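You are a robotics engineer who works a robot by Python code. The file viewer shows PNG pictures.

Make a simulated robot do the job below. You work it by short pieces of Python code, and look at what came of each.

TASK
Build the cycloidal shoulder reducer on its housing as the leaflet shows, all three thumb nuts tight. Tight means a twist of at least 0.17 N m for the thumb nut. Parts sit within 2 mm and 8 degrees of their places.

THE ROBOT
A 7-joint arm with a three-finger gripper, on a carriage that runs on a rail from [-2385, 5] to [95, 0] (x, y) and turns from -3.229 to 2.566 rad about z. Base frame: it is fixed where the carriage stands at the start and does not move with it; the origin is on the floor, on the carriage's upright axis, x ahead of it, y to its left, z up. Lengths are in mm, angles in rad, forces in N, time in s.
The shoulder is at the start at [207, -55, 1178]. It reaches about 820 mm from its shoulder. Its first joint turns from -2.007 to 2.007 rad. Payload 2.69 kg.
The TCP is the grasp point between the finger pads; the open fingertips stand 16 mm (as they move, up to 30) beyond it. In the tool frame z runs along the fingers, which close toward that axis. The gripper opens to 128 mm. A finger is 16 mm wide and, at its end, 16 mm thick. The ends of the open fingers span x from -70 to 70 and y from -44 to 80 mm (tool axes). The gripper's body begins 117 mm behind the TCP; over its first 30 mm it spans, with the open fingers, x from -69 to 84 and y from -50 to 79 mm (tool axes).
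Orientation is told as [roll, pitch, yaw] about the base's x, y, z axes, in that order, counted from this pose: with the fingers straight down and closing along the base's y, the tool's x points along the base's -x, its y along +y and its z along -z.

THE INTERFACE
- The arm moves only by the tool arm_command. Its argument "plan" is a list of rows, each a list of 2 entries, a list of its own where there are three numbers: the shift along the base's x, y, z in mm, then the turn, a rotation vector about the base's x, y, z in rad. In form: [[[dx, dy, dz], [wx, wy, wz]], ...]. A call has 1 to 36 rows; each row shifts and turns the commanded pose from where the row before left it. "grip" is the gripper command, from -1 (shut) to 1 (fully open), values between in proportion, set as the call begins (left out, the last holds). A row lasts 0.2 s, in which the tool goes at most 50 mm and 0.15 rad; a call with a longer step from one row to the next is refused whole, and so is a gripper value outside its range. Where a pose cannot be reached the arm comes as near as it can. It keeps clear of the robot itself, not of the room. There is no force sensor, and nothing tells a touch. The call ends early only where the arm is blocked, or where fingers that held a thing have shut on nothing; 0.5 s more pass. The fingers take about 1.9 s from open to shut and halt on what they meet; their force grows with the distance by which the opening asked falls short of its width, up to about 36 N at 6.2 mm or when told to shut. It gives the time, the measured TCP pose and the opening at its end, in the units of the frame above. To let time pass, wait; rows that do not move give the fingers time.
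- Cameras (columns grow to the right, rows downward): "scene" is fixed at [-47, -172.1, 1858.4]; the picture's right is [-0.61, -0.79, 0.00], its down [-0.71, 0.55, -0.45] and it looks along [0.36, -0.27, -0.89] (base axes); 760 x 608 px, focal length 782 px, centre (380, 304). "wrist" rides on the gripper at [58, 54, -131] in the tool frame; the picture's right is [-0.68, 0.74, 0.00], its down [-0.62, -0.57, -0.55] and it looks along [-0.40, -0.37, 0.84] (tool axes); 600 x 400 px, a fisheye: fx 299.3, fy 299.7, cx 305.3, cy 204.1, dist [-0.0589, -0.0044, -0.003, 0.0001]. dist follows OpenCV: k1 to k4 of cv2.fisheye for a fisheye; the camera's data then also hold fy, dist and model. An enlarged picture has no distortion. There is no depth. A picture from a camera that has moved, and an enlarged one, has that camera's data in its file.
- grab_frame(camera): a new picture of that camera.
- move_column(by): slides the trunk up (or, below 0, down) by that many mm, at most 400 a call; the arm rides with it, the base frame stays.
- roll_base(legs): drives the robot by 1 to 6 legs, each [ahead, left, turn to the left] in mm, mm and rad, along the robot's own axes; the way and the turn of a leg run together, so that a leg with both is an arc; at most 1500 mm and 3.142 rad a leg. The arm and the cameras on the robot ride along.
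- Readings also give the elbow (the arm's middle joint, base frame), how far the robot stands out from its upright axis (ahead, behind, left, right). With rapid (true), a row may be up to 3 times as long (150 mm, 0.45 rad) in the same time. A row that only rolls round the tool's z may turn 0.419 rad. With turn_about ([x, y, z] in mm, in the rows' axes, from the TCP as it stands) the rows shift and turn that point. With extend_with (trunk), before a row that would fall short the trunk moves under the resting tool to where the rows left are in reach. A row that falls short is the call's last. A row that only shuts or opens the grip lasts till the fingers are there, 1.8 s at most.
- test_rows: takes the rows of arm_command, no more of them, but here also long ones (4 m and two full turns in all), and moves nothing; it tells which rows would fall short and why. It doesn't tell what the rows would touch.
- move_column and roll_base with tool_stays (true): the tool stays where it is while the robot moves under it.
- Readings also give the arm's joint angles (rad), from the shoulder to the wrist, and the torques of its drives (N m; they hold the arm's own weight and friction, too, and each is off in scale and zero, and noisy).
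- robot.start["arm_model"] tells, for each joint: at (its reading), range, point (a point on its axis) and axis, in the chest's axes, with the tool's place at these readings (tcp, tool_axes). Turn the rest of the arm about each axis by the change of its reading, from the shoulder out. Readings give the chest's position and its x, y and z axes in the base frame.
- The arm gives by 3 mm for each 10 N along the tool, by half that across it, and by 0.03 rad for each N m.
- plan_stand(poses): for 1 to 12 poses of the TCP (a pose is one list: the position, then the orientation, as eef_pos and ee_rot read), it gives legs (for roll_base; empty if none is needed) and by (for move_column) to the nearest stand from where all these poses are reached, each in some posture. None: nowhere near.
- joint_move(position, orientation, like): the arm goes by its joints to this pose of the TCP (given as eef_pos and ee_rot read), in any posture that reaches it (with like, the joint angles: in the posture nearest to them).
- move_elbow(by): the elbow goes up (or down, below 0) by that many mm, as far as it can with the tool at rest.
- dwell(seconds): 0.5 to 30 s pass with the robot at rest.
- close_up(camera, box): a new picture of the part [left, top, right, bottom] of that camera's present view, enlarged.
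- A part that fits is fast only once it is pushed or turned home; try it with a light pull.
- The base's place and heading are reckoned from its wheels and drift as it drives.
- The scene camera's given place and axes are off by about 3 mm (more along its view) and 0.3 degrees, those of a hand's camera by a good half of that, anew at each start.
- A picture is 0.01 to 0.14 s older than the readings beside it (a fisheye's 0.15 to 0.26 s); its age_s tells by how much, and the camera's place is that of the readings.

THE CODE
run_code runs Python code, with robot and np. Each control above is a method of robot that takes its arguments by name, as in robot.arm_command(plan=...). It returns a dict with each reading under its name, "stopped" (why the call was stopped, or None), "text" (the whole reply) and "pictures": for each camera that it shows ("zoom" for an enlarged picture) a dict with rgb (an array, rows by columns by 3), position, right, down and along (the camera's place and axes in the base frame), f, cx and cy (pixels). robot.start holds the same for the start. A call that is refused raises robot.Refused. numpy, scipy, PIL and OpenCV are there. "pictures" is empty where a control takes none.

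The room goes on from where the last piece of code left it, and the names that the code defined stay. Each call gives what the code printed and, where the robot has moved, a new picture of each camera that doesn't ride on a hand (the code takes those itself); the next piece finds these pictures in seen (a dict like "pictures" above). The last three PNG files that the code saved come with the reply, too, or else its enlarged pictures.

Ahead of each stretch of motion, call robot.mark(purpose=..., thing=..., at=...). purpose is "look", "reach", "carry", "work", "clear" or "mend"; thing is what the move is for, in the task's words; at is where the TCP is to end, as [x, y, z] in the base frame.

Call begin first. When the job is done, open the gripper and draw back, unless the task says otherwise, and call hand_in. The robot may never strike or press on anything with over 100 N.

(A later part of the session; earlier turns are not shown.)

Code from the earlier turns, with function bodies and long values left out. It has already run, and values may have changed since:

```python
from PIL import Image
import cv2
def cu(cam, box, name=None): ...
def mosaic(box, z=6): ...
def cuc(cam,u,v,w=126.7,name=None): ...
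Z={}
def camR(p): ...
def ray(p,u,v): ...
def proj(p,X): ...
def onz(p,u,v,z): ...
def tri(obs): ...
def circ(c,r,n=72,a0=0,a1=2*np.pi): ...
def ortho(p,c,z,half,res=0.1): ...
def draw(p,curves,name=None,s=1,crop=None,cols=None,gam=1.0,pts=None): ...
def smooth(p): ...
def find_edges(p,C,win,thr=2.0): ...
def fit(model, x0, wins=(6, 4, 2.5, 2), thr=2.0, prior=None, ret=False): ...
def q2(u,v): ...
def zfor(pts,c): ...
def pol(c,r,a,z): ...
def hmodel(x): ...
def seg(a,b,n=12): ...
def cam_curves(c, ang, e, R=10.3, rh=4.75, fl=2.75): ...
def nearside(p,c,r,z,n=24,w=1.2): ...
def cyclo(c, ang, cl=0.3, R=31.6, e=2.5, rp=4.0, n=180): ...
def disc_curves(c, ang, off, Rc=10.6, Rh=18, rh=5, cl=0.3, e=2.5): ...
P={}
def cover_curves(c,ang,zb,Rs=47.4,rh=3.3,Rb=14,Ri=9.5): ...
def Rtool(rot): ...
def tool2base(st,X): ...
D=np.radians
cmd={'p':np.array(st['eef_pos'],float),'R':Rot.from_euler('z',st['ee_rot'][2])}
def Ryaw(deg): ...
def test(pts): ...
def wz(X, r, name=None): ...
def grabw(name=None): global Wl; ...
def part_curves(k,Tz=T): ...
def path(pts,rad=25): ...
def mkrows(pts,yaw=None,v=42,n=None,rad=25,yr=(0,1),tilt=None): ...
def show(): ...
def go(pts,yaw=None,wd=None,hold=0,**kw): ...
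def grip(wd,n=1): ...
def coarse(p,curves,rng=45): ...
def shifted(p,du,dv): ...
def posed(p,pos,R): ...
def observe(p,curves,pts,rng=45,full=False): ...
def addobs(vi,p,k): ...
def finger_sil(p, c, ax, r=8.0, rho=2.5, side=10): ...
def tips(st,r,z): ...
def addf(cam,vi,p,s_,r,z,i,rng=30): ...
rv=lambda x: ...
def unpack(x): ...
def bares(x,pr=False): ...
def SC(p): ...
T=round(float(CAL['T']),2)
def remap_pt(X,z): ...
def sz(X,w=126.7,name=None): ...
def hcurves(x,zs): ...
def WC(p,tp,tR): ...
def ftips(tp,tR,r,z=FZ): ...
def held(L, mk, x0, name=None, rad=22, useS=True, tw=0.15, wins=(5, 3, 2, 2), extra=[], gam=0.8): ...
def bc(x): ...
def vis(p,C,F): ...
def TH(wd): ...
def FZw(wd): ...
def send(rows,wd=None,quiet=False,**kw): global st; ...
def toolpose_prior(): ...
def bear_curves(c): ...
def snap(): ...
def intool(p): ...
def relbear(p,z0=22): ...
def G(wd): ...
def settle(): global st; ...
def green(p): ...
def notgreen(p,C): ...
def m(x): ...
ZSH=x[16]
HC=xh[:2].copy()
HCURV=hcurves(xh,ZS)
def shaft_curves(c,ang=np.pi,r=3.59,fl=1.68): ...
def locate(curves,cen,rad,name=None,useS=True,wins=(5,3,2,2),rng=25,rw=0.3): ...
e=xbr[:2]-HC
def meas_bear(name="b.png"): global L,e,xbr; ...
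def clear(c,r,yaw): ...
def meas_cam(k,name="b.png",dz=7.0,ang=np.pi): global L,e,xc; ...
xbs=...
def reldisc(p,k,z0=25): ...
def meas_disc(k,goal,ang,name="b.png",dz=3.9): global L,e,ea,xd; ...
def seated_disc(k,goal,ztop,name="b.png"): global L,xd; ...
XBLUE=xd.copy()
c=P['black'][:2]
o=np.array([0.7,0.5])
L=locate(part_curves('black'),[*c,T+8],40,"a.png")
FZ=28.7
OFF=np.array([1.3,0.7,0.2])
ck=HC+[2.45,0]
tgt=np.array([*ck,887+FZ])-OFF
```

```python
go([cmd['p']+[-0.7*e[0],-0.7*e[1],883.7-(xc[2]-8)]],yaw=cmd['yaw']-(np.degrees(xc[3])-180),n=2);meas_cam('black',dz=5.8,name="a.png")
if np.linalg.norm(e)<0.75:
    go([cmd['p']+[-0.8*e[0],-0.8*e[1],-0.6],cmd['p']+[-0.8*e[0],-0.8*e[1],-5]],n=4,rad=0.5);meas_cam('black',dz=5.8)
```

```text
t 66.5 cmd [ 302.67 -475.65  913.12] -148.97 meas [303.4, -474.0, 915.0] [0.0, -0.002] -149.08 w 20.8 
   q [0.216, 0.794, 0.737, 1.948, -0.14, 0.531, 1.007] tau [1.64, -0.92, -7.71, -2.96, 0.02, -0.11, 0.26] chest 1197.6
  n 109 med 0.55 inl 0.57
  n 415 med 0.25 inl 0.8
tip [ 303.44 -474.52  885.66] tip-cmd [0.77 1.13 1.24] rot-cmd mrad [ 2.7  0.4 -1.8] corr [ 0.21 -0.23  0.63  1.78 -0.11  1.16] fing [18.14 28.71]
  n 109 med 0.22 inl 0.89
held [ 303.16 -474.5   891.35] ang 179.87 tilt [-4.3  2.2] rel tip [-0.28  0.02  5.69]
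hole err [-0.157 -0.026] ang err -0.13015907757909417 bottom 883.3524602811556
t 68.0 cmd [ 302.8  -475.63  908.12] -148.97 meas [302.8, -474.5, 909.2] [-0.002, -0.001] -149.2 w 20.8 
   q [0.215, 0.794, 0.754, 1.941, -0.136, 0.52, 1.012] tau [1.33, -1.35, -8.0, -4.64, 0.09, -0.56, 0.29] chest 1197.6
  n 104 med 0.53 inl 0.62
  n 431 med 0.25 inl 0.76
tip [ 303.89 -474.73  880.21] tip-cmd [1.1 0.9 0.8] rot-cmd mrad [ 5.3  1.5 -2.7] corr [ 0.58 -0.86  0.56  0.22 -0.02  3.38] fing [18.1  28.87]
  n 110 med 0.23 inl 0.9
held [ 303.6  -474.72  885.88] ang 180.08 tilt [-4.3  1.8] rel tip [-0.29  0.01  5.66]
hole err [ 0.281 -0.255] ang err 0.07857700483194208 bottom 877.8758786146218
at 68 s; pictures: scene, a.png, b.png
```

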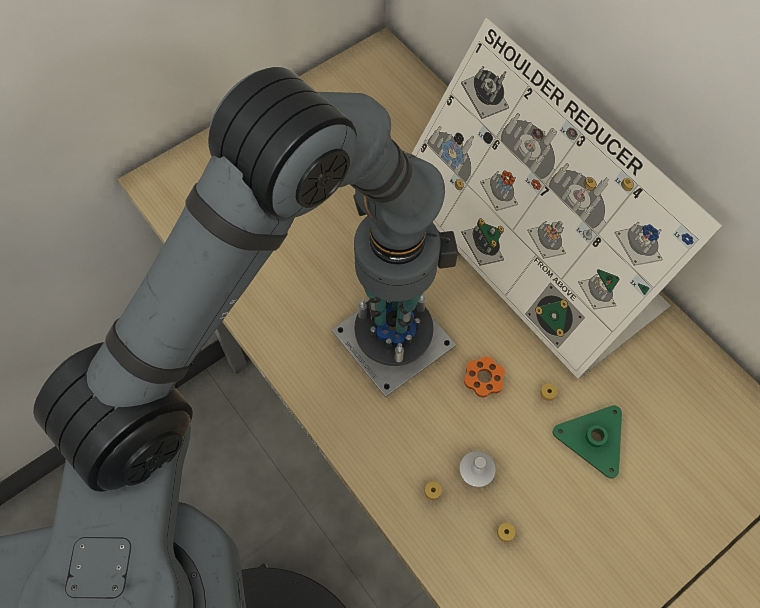

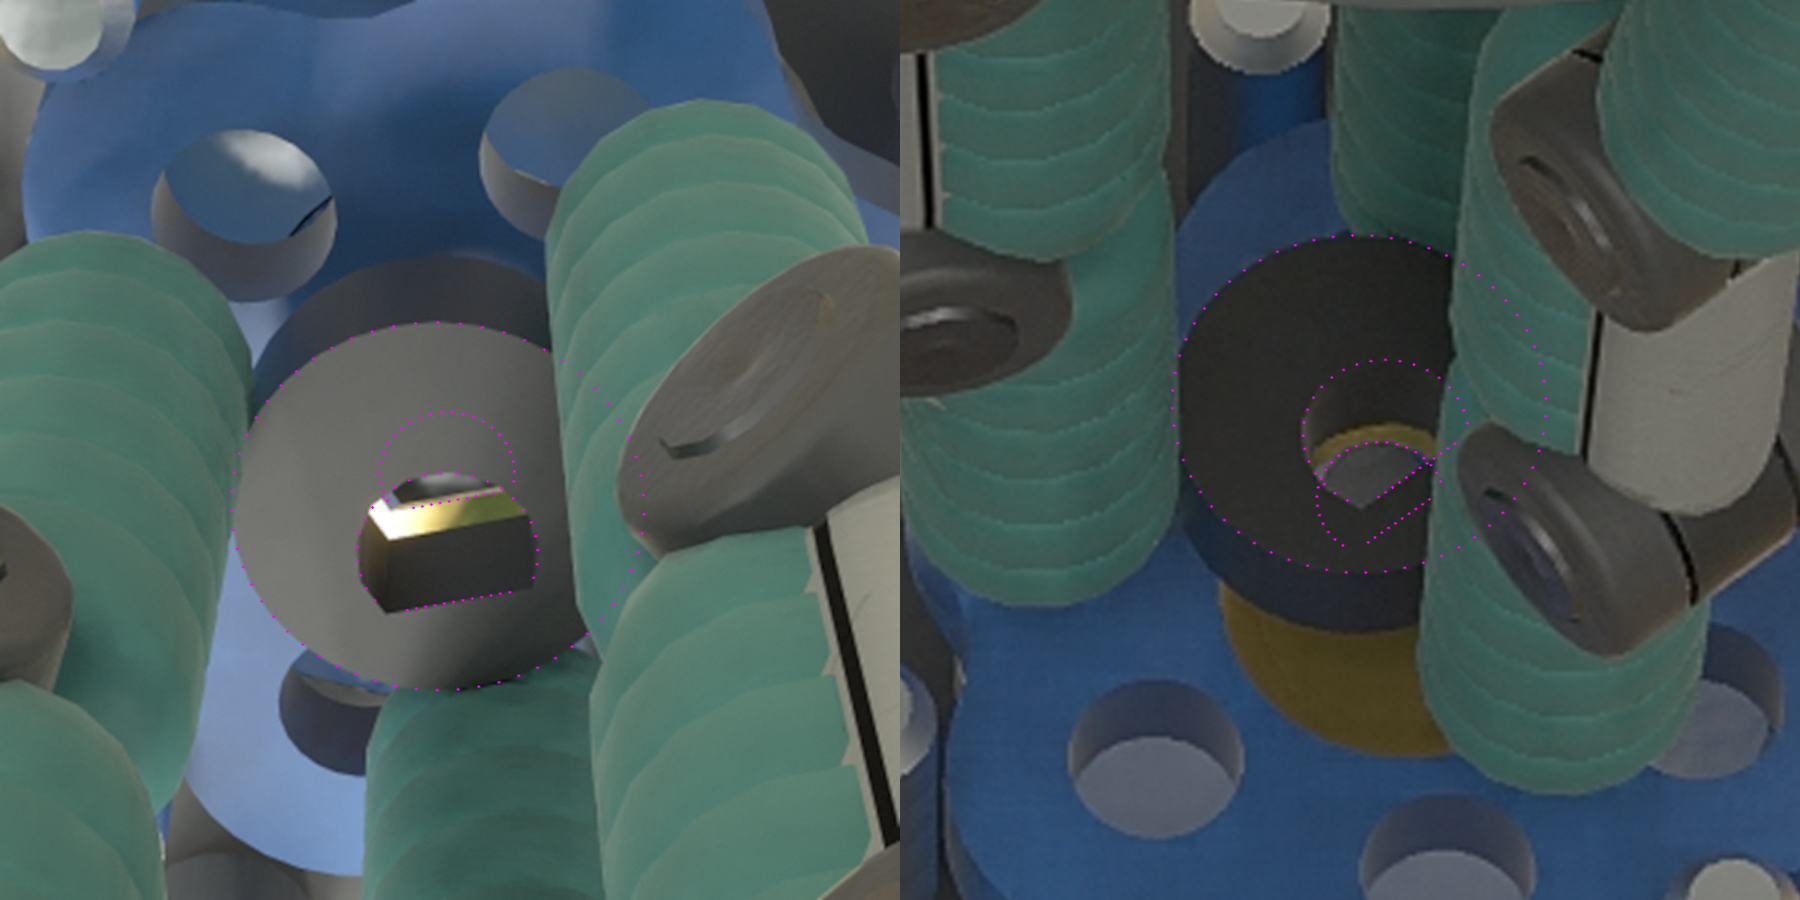

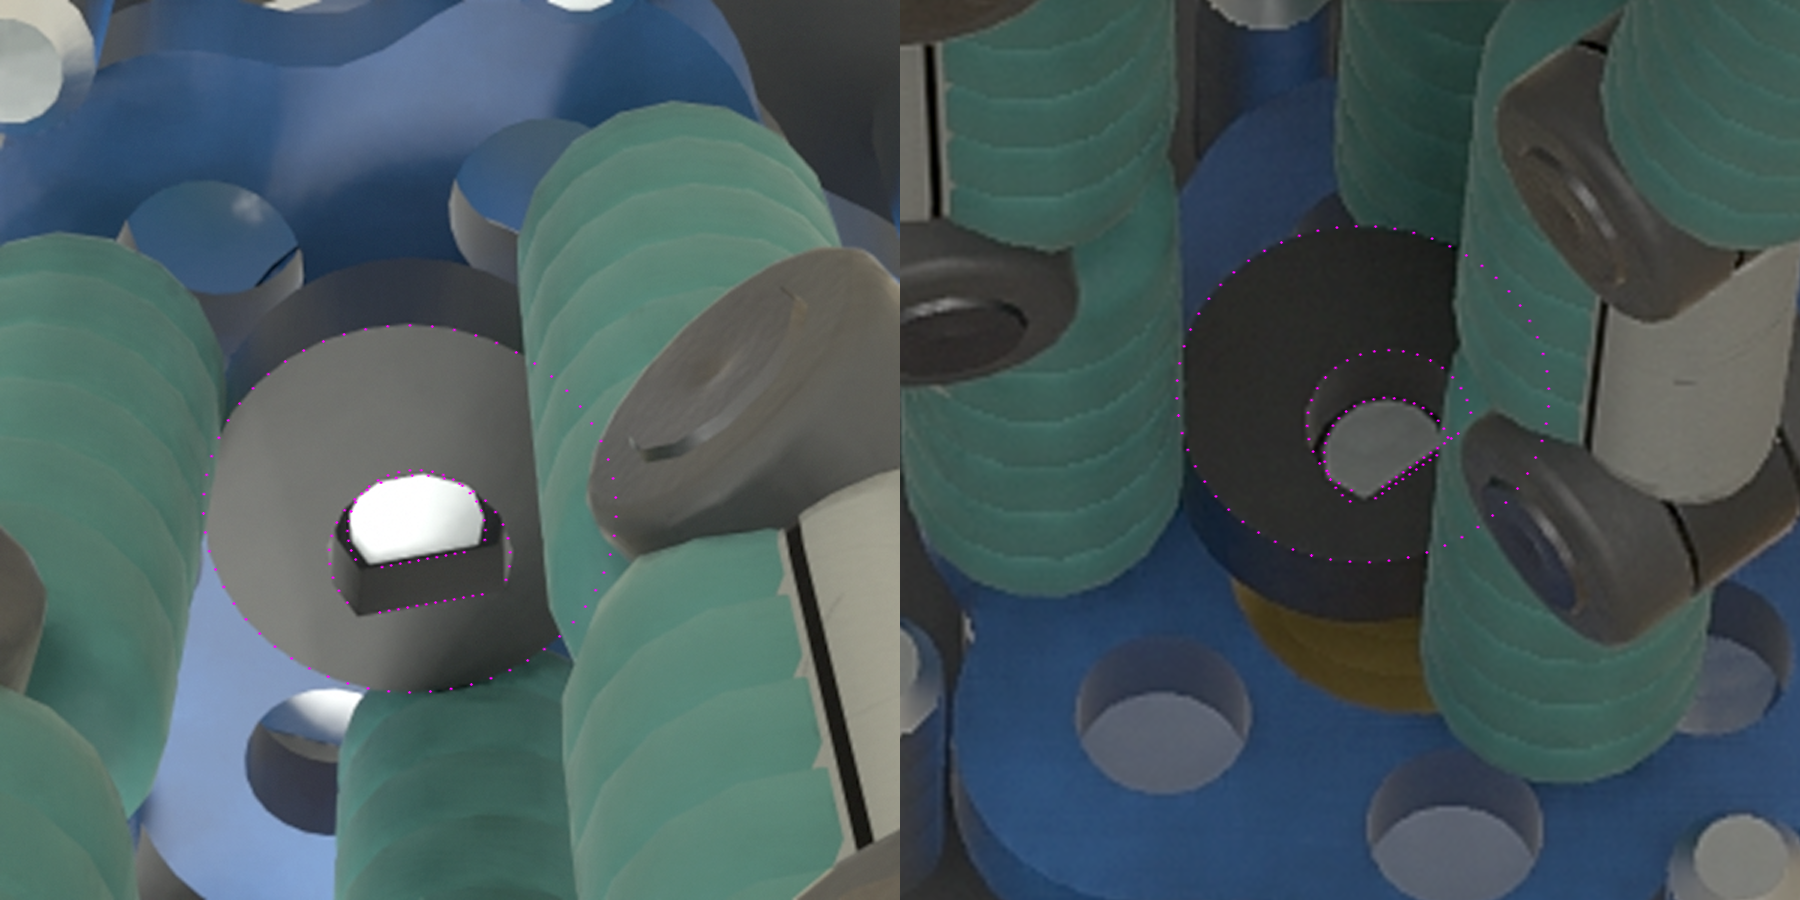

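```python
go([cmd['p']+[-0.5,0.6,-3.4]],n=2)
robot.mark(purpose="clear",thing="black eccentric cam",at=[float(ck[0]),float(ck[1]),935.0])
grip(25,2)
go([[*cmd['p'][:2],938]],v=25)
c=P['orange'][:2];FZ=FZw(60)
robot.mark(purpose="reach",thing="orange cycloid disc",at=[float(c[0]),float(c[1]),853.0])
o=np.array([0.8,0.8])
go([[*cmd['p'][:2],952],[*(c-o),952],[*(c-o),859]],yaw=-108.9,wd=60,rad=35,v=40,yr=(0.05,0.85));settle()
L=locate(part_curves('orange'),[*c,T+8],55,"a.png",rw=0.6)
print(L['tip'][:2]-c)
pw=WC(wz([*HC,880],45),L['tp'],L['tR']);pf=WC(wz([*P['fl'][:2],T+15],40),L['tp'],L['tR']);Z['fl_side']=pf
Image.fromarray(np.hstack([draw(pw,cam_curves([*ck,882.6],np.pi,*P['black'][3:7])+HCURV[3:10]),pf['rgb']])).save("b.png")
Image.fromarray(Wl['rgb']).save("c.png")
```

```text
t 69.3 cmd [ 302.3  -475.03  904.72] -148.97 meas [303.2, -474.6, 905.1] [-0.001, -0.002] -149.08 w 20.8 
   q [0.213, 0.799, 0.761, 1.948, -0.129, 0.503, 1.011] tau [1.73, -0.03, -7.69, -2.62, -0.07, -0.04, 0.21] chest 1197.6
t 70.1 cmd [ 302.3  -475.03  904.72] -148.97 meas [303.1, -475.4, 903.9] [-0.001, 0.0] -149.08 w 25.0 
   q [0.213, 0.799, 0.763, 1.948, -0.129, 0.499, 1.012] tau [1.03, -0.34, -7.98, -3.48, -0.04, -0.05, 0.33] chest 1197.6
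t 71.0 cmd [ 302.3  -475.03  938.  ] -148.97 meas [301.2, -475.5, 938.4] [-0.001, -0.002] -149.08 w 25.0 
   q [0.227, 0.784, 0.668, 1.95, -0.157, 0.607, 0.984] tau [1.66, -1.07, -7.57, -4.0, -0.13, 0.07, 0.34] chest 1197.6
t 73.3 cmd [ 173.51 -540.    859.  ] -108.9 meas [174.3, -542.1, 858.5] [0.001, -0.003] -108.86 w 60.5 
   q [0.574, 0.672, 0.955, 1.759, -0.126, 0.49, 0.077] tau [0.81, -0.38, -8.56, -3.35, 0.09, -0.17, 0.39] chest 1197.6
  n 132 med 0.42 inl 0.78
  n 506 med 0.24 inl 0.87
tip [ 174.66 -542.29  827.92] tip-cmd [ 1.15 -2.28 -1.84] rot-cmd mrad [-3.5  9.6 -1.7] corr [ 0.59 -0.25 -1.08 -0.1   8.91  0.16] fing [38.09 29.15]
[ 0.351 -3.084]
at 74 s; pictures: scene, a.png, b.png, c.png
```

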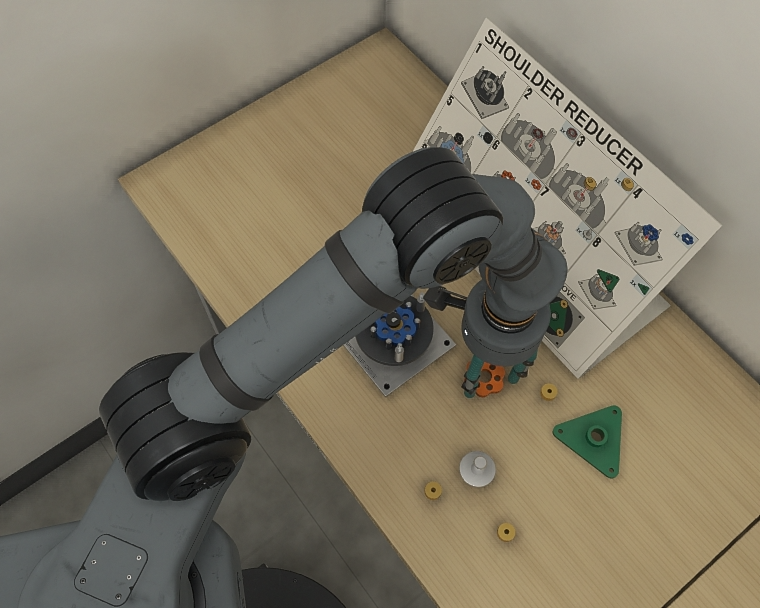

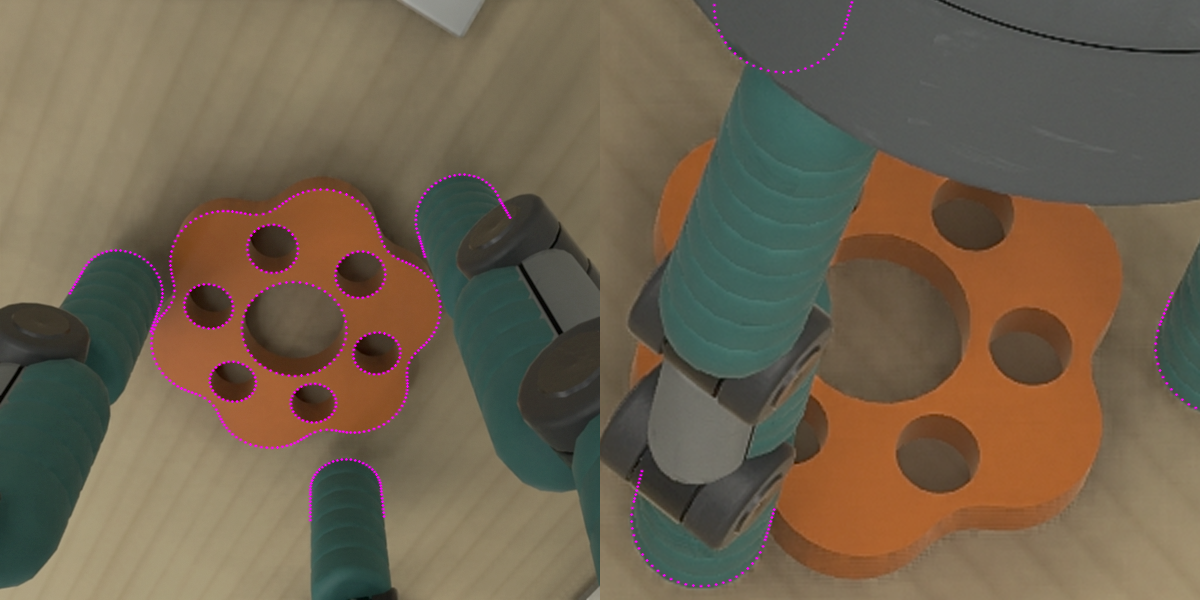

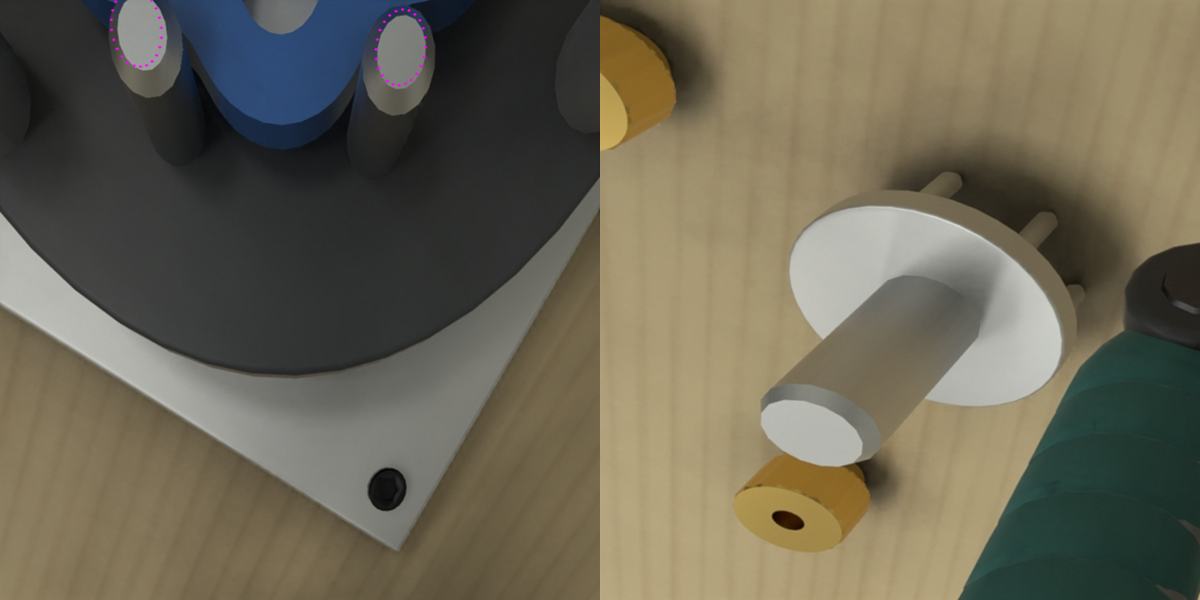

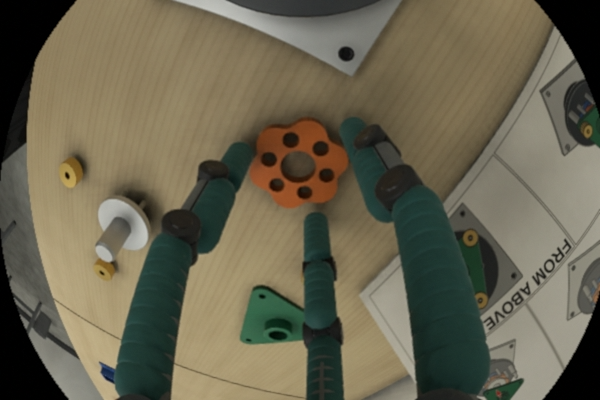

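```python
L=locate(part_curves('orange'),[*c,T+8],55,rw=0.15);print(L['tip'][:2]-c)
pf=WC(Z['fl_side'],L['tp'],L['tR']);psf=SC(Z['fl'])
print(tri([(pf,211,429),(psf,442,126)]),tri([(pf,188,520),(psf,600,542)]))
def fl_curves(x):
    return [circ([x[0],x[1],x[2]],x[3],40),circ([x[0],x[1],x[4]],x[5],80)]
X=tri([(pf,211,429),(psf,442,126)])[0]
def m(x):
    q=shifted(pf,x[6]*0.7,x[6]*0.7);return [(k,C) for k in (q,psf) for C in fl_curves(x)]
xf_=fit(m,[X[0],X[1],X[2],7.45,X[2]-31.3,23.7,0]);print(xf_,xf_[[2,4]]-T)
q=shifted(pf,xf_[6]*0.7,xf_[6]*0.7)
for uv in [(353,179),(447,220),(476,293)]:
    X=onz(q,*uv,T+0.8)-[*xf_[:2],0];print(np.hypot(*X[:2]),np.degrees(np.arctan2(X[1],X[0])))
pn=WC(wz([*P['n1'][:2],T+8],20),L['tp'],L['tR']);Z['n1_side']=pn
Image.fromarray(np.hstack([draw(q,fl_curves(xf_),s=2,crop=(120,140,500,520),gam=.8),cv2.resize(pn['rgb'],(760,760))])).save("a.png")
p=sz([*HC,878])
xk=fit(lambda x:[(p,l) for l in [circ([x[0],x[1],882.6],10.49,60,D(230),D(410))]+cam_curves([x[0],x[1],882.6],np.pi,*P['black'][3:7])[:1]+[nearside(p,x,10.49,874.7)]],[*ck],wins=(3,2,2));print('cam centre',xk,xk-HC)
xbl=fit(lambda x:[(p,l) for l in disc_curves([x[0],x[1],874.6],x[2],np.pi/6,*P['blue'][3:])],[*XBLUE[:2],XBLUE[3]],wins=(3,2,2));print(xbl[:2]-HC,np.degrees(xbl[2]))
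draw(p,[circ([*xk,882.6],10.49,60)]+shaft_curves([*HC,ZSH]),"b.png",s=3,crop=(220,140,540,460),gam=.7);
```

```text
n 131 med 0.45 inl 0.77
  n 508 med 0.25 inl 0.83
tip [ 174.77 -542.23  828.22] tip-cmd [ 1.26 -2.23 -1.54] rot-cmd mrad [-3.4  0.7 -1.8] corr [ 0.71 -0.19 -0.77 -0.01  0.02  0.01] fing [38.08 29.17]
[ 0.462 -3.027]
(array([  78.628, -441.049,  869.475]), [0.39, 0.39]) (array([  -5.908, -418.534,  833.773]), [0.12, 0.12])
  n 230 med 0.23 inl 0.88
[  78.365 -441.304  869.968    7.436  838.737   23.661   -1.189] [50.608 19.377]
17.975862434802398 26.340780076162233
17.719336279311907 -32.95345020560987
18.25297967904727 -93.49263724638303
  n 136 med 0.07 inl 0.92
cam centre [ 303.088 -474.534] [ 2.202 -0.066]
  n 303 med 0.24 inl 0.9
[-2.358 -0.315] 29.268046149052626
at 74 s; pictures: a.png, b.png
```

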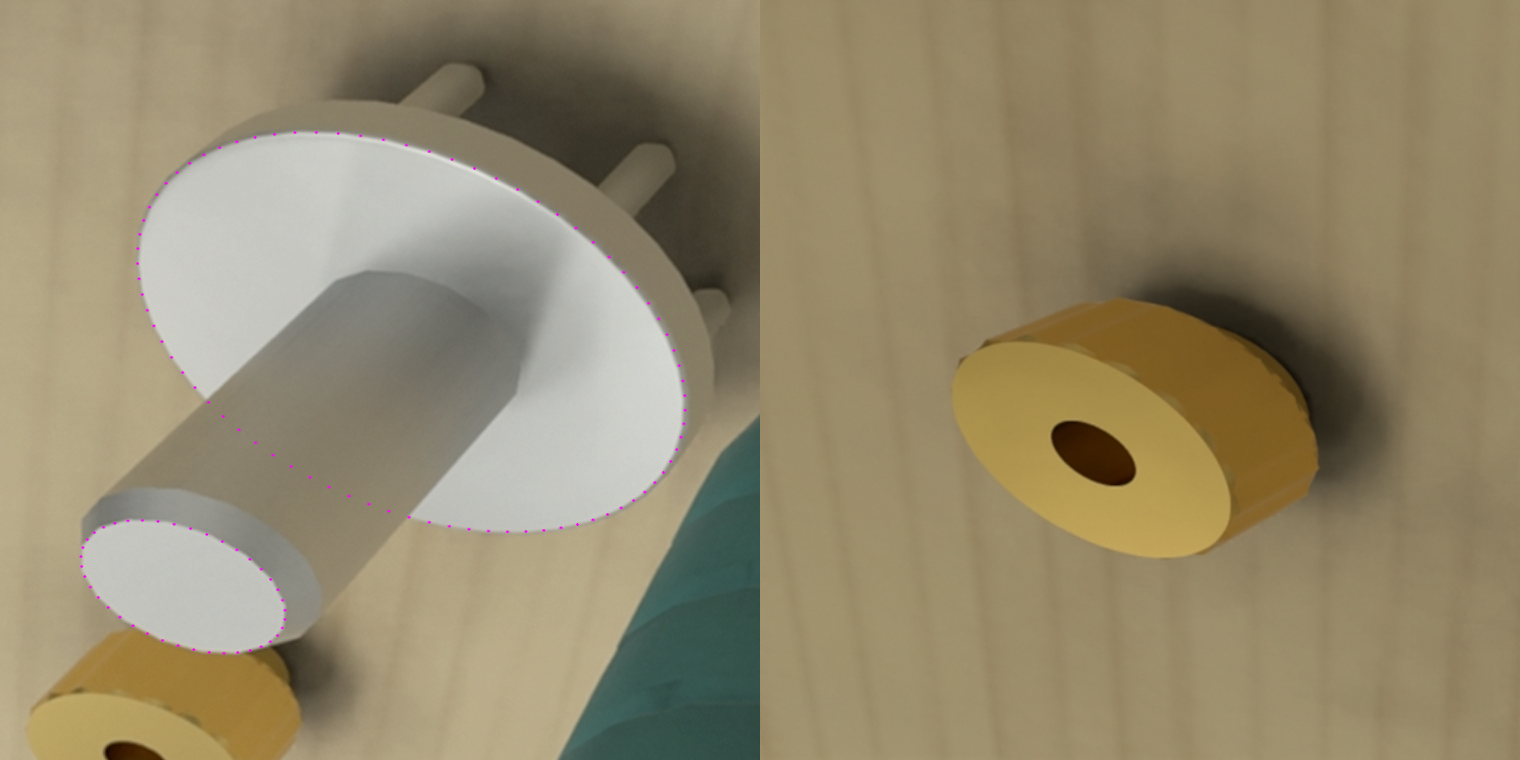

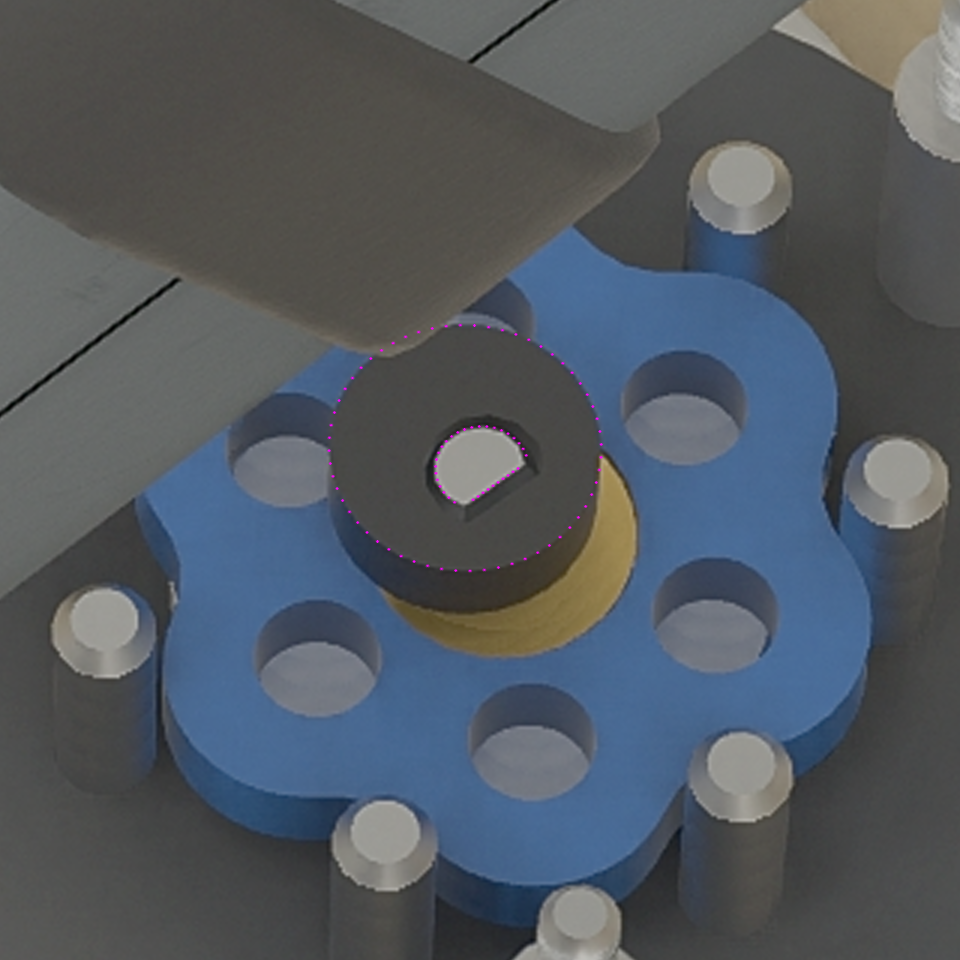

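```python
XFL=xf_.copy()
go([cmd['p']+[-0.4,2.4,-4.9]],v=4)
grip(47.7,2);FZ=FZw(50)
settle();xr=reldisc(snap(),'orange')
assert 24<xr[2]<26.6
robot.mark(purpose="carry",thing="orange cycloid disc",at=[float(xk[0]),float(xk[1]),914.0])
OFF=np.array([1.0,0.5,0.2])
tgt=np.array([*xk,886+8+xr[2]])-OFF
go([[*cmd['p'][:2],950],[*tgt[:2],950],tgt],yaw=-120.1,rad=22,v=30,yr=(0.2,0.9))
meas_disc('orange',xk,D(29.8),dz=FZ-xr[2])
```

```text
t 74.4 cmd [ 173.11 -537.6   854.1 ] -108.9 meas [172.5, -539.8, 853.0] [0.001, -0.003] -108.98 w 60.5 
   q [0.569, 0.681, 0.965, 1.77, -0.119, 0.466, 0.08] tau [0.84, -0.08, -9.0, -3.05, 0.06, -0.08, 0.33] chest 1197.6
t 75.4 cmd [ 173.11 -537.6   854.1 ] -108.9 meas [172.4, -539.7, 853.0] [0.002, -0.003] -108.98 w 50.8 
   q [0.569, 0.681, 0.965, 1.77, -0.119, 0.468, 0.08] tau [1.17, -0.83, -8.83, -3.24, 0.05, -0.04, 0.29] chest 1197.6
  n 347 med 0.21 inl 0.97
  rel [-0.11 -0.03 25.13] 0.05 [-0.4  0.2]
t 78.5 cmd [ 302.09 -475.03  918.93] -120.1 meas [303.4, -473.9, 919.7] [-0.003, -0.004] -120.03 w 50.6 
   q [0.272, 0.716, 0.707, 1.986, -0.14, 0.517, 0.531] tau [0.68, -0.29, -7.34, -3.03, -0.14, -0.11, 0.38] chest 1197.6
  n 111 med 0.49 inl 0.6
  n 318 med 0.32 inl 0.76
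tip [ 304.07 -474.05  889.91] tip-cmd [1.98 0.99 0.61] rot-cmd mrad [0.6 4.  2.1] corr [ 0.64  0.39 -0.02  1.12 -0.18  1.92] fing [33.01 29.6 ]
  n 625 med 0.14 inl 0.98
held [ 303.93 -474.13  894.31] ang 29.9 tilt [1.8 3.4] rel tip [-0.14 -0.09  4.41]
err [0.841 0.403] ang err 0.10049031362908765 bottom 886.3127124666262
at 79 s; pictures: scene, b.png
```

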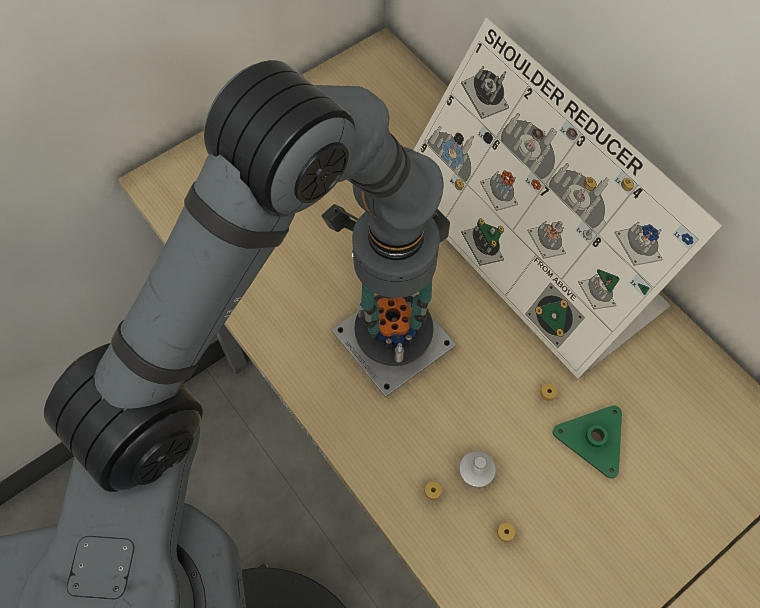

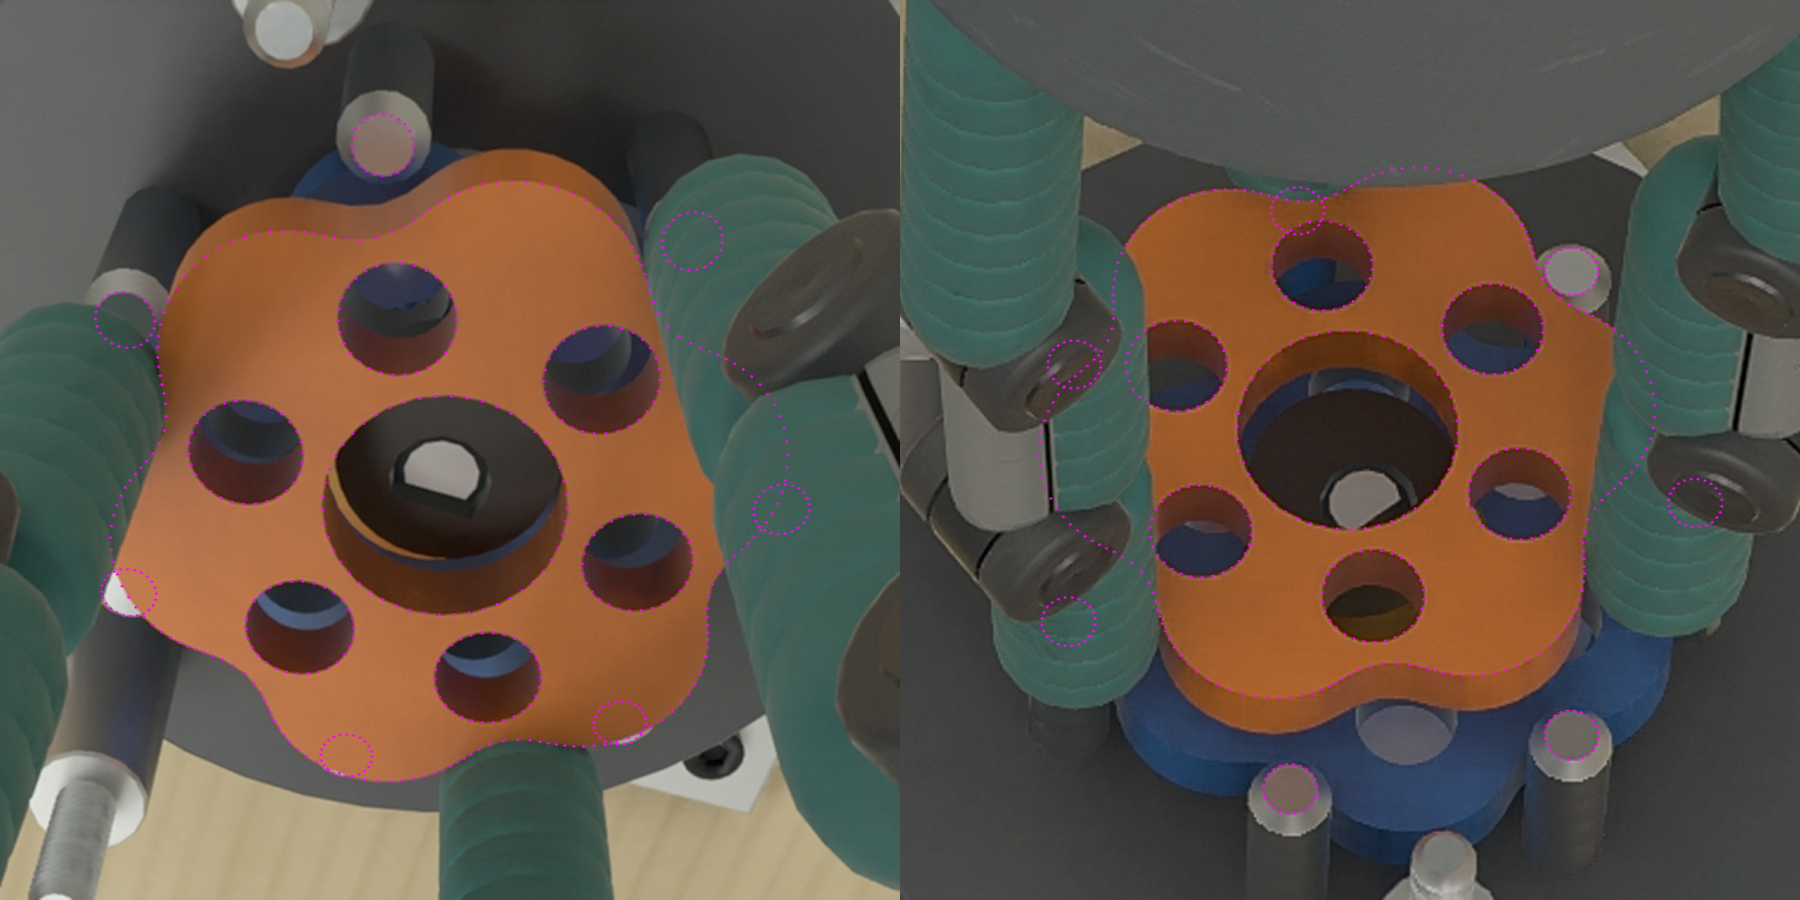

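```python
go([cmd['p']+[-0.75*e[0],-0.75*e[1],883.4-(xd[2]-8)]],n=3)
meas_disc('orange',xk,D(29.8),dz=4.4)
```

```text
t 79.9 cmd [ 301.46 -475.34  916.02] -120.1 meas [303.1, -475.2, 916.4] [-0.003, -0.004] -120.03 w 50.7 
   q [0.274, 0.716, 0.717, 1.983, -0.14, 0.51, 0.531] tau [0.91, -0.25, -7.56, -3.75, 0.07, -0.17, 0.37] chest 1197.6
  n 111 med 0.56 inl 0.58
  n 327 med 0.31 inl 0.73
tip [ 303.31 -475.08  886.59] tip-cmd [1.85 0.26 0.21] rot-cmd mrad [-0.5  3.8  1.2] corr [ 0.47 -0.12  0.26  0.96 -0.25  1.22] fing [32.95 29.93]
  n 622 med 0.18 inl 0.99
held [ 303.18 -475.14  891.  ] ang 29.87 tilt [1.6 1.8] rel tip [-0.12 -0.06  4.4 ]
err [ 0.097 -0.61 ] ang err 0.07305084958537204 bottom 882.9971775165939
at 80 s; pictures: scene, b.png
```

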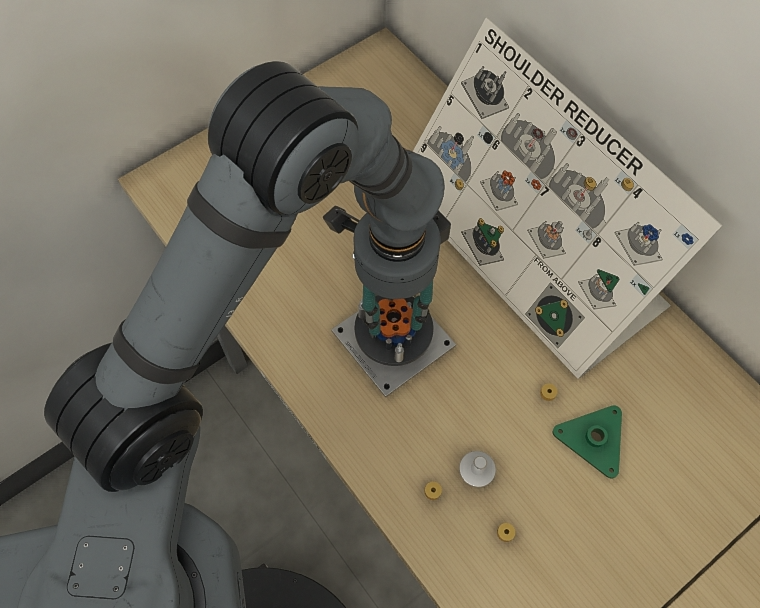

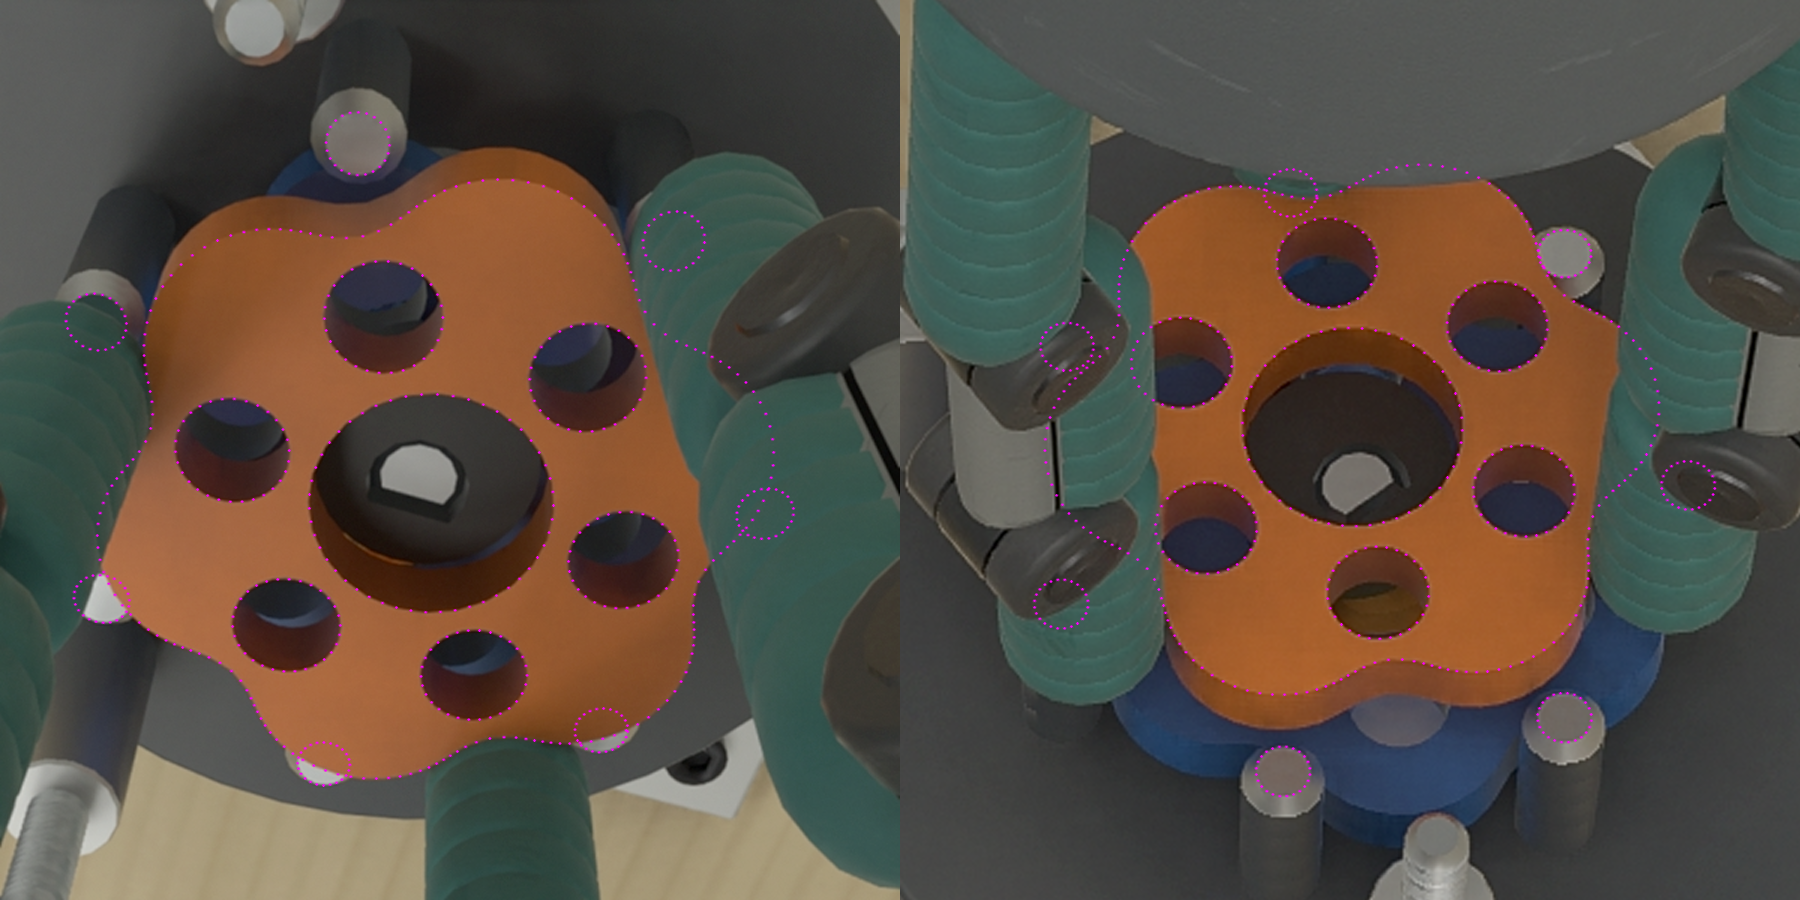

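```python
go([cmd['p']+[-e[0],-e[1],0]],n=1)
meas_disc('orange',xk,D(29.8),dz=4.4,name="a.png")
if np.linalg.norm(e)<0.3:
    go([cmd['p']+[-0.7*e[0],-0.7*e[1],881.2-(xd[2]-8)]],n=2)
    meas_disc('orange',xk,D(29.8),dz=4.4)
```

```text
t 81.0 cmd [ 301.36 -474.73  916.02] -120.1 meas [303.1, -473.6, 915.6] [-0.003, -0.004] -120.03 w 50.1 
   q [0.272, 0.717, 0.716, 1.986, -0.138, 0.506, 0.532] tau [1.64, -0.99, -7.41, -3.57, -0.07, 0.07, 0.38] chest 1197.6
  n 117 med 0.51 inl 0.6
  n 303 med 0.27 inl 0.75
tip [ 303.22 -474.36  886.57] tip-cmd [1.86 0.36 0.18] rot-cmd mrad [0.6 3.7 2. ] corr [ 0.36 -0.57  0.78  2.38 -0.18  2.04] fing [33.04 29.55]
  n 622 med 0.1 inl 0.99
held [ 303.01 -474.45  890.85] ang 29.91 tilt [1.4 4.2] rel tip [-0.2  -0.09  4.28]
err [-0.074  0.08 ] ang err 0.10700400270425797 bottom 882.8479006833365
t 82.0 cmd [ 301.41 -474.78  914.37] -120.1 meas [302.5, -475.6, 913.9] [-0.003, -0.004] -120.03 w 50.1 
   q [0.272, 0.717, 0.721, 1.986, -0.136, 0.501, 0.532] tau [0.87, -0.42, -7.37, -3.02, 0.05, -0.13, 0.37] chest 1197.6
  n 115 med 0.53 inl 0.62
  n 336 med 0.32 inl 0.73
tip [ 303.14 -474.24  884.74] tip-cmd [1.73 0.54 0.01] rot-cmd mrad [-0.8  3.8  1.5] corr [ 0.79  0.27  0.41  0.16 -0.31  0.2 ] fing [33.   29.75]
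  n 622 med 0.2 inl 0.99
held [ 302.99 -474.33  889.17] ang 29.89 tilt [0.1 4.3] rel tip [-0.14 -0.09  4.43]
err [-0.093  0.201] ang err 0.08541487425063302 bottom 881.1679042236352
at 83 s; pictures: scene, a.png, b.png
```

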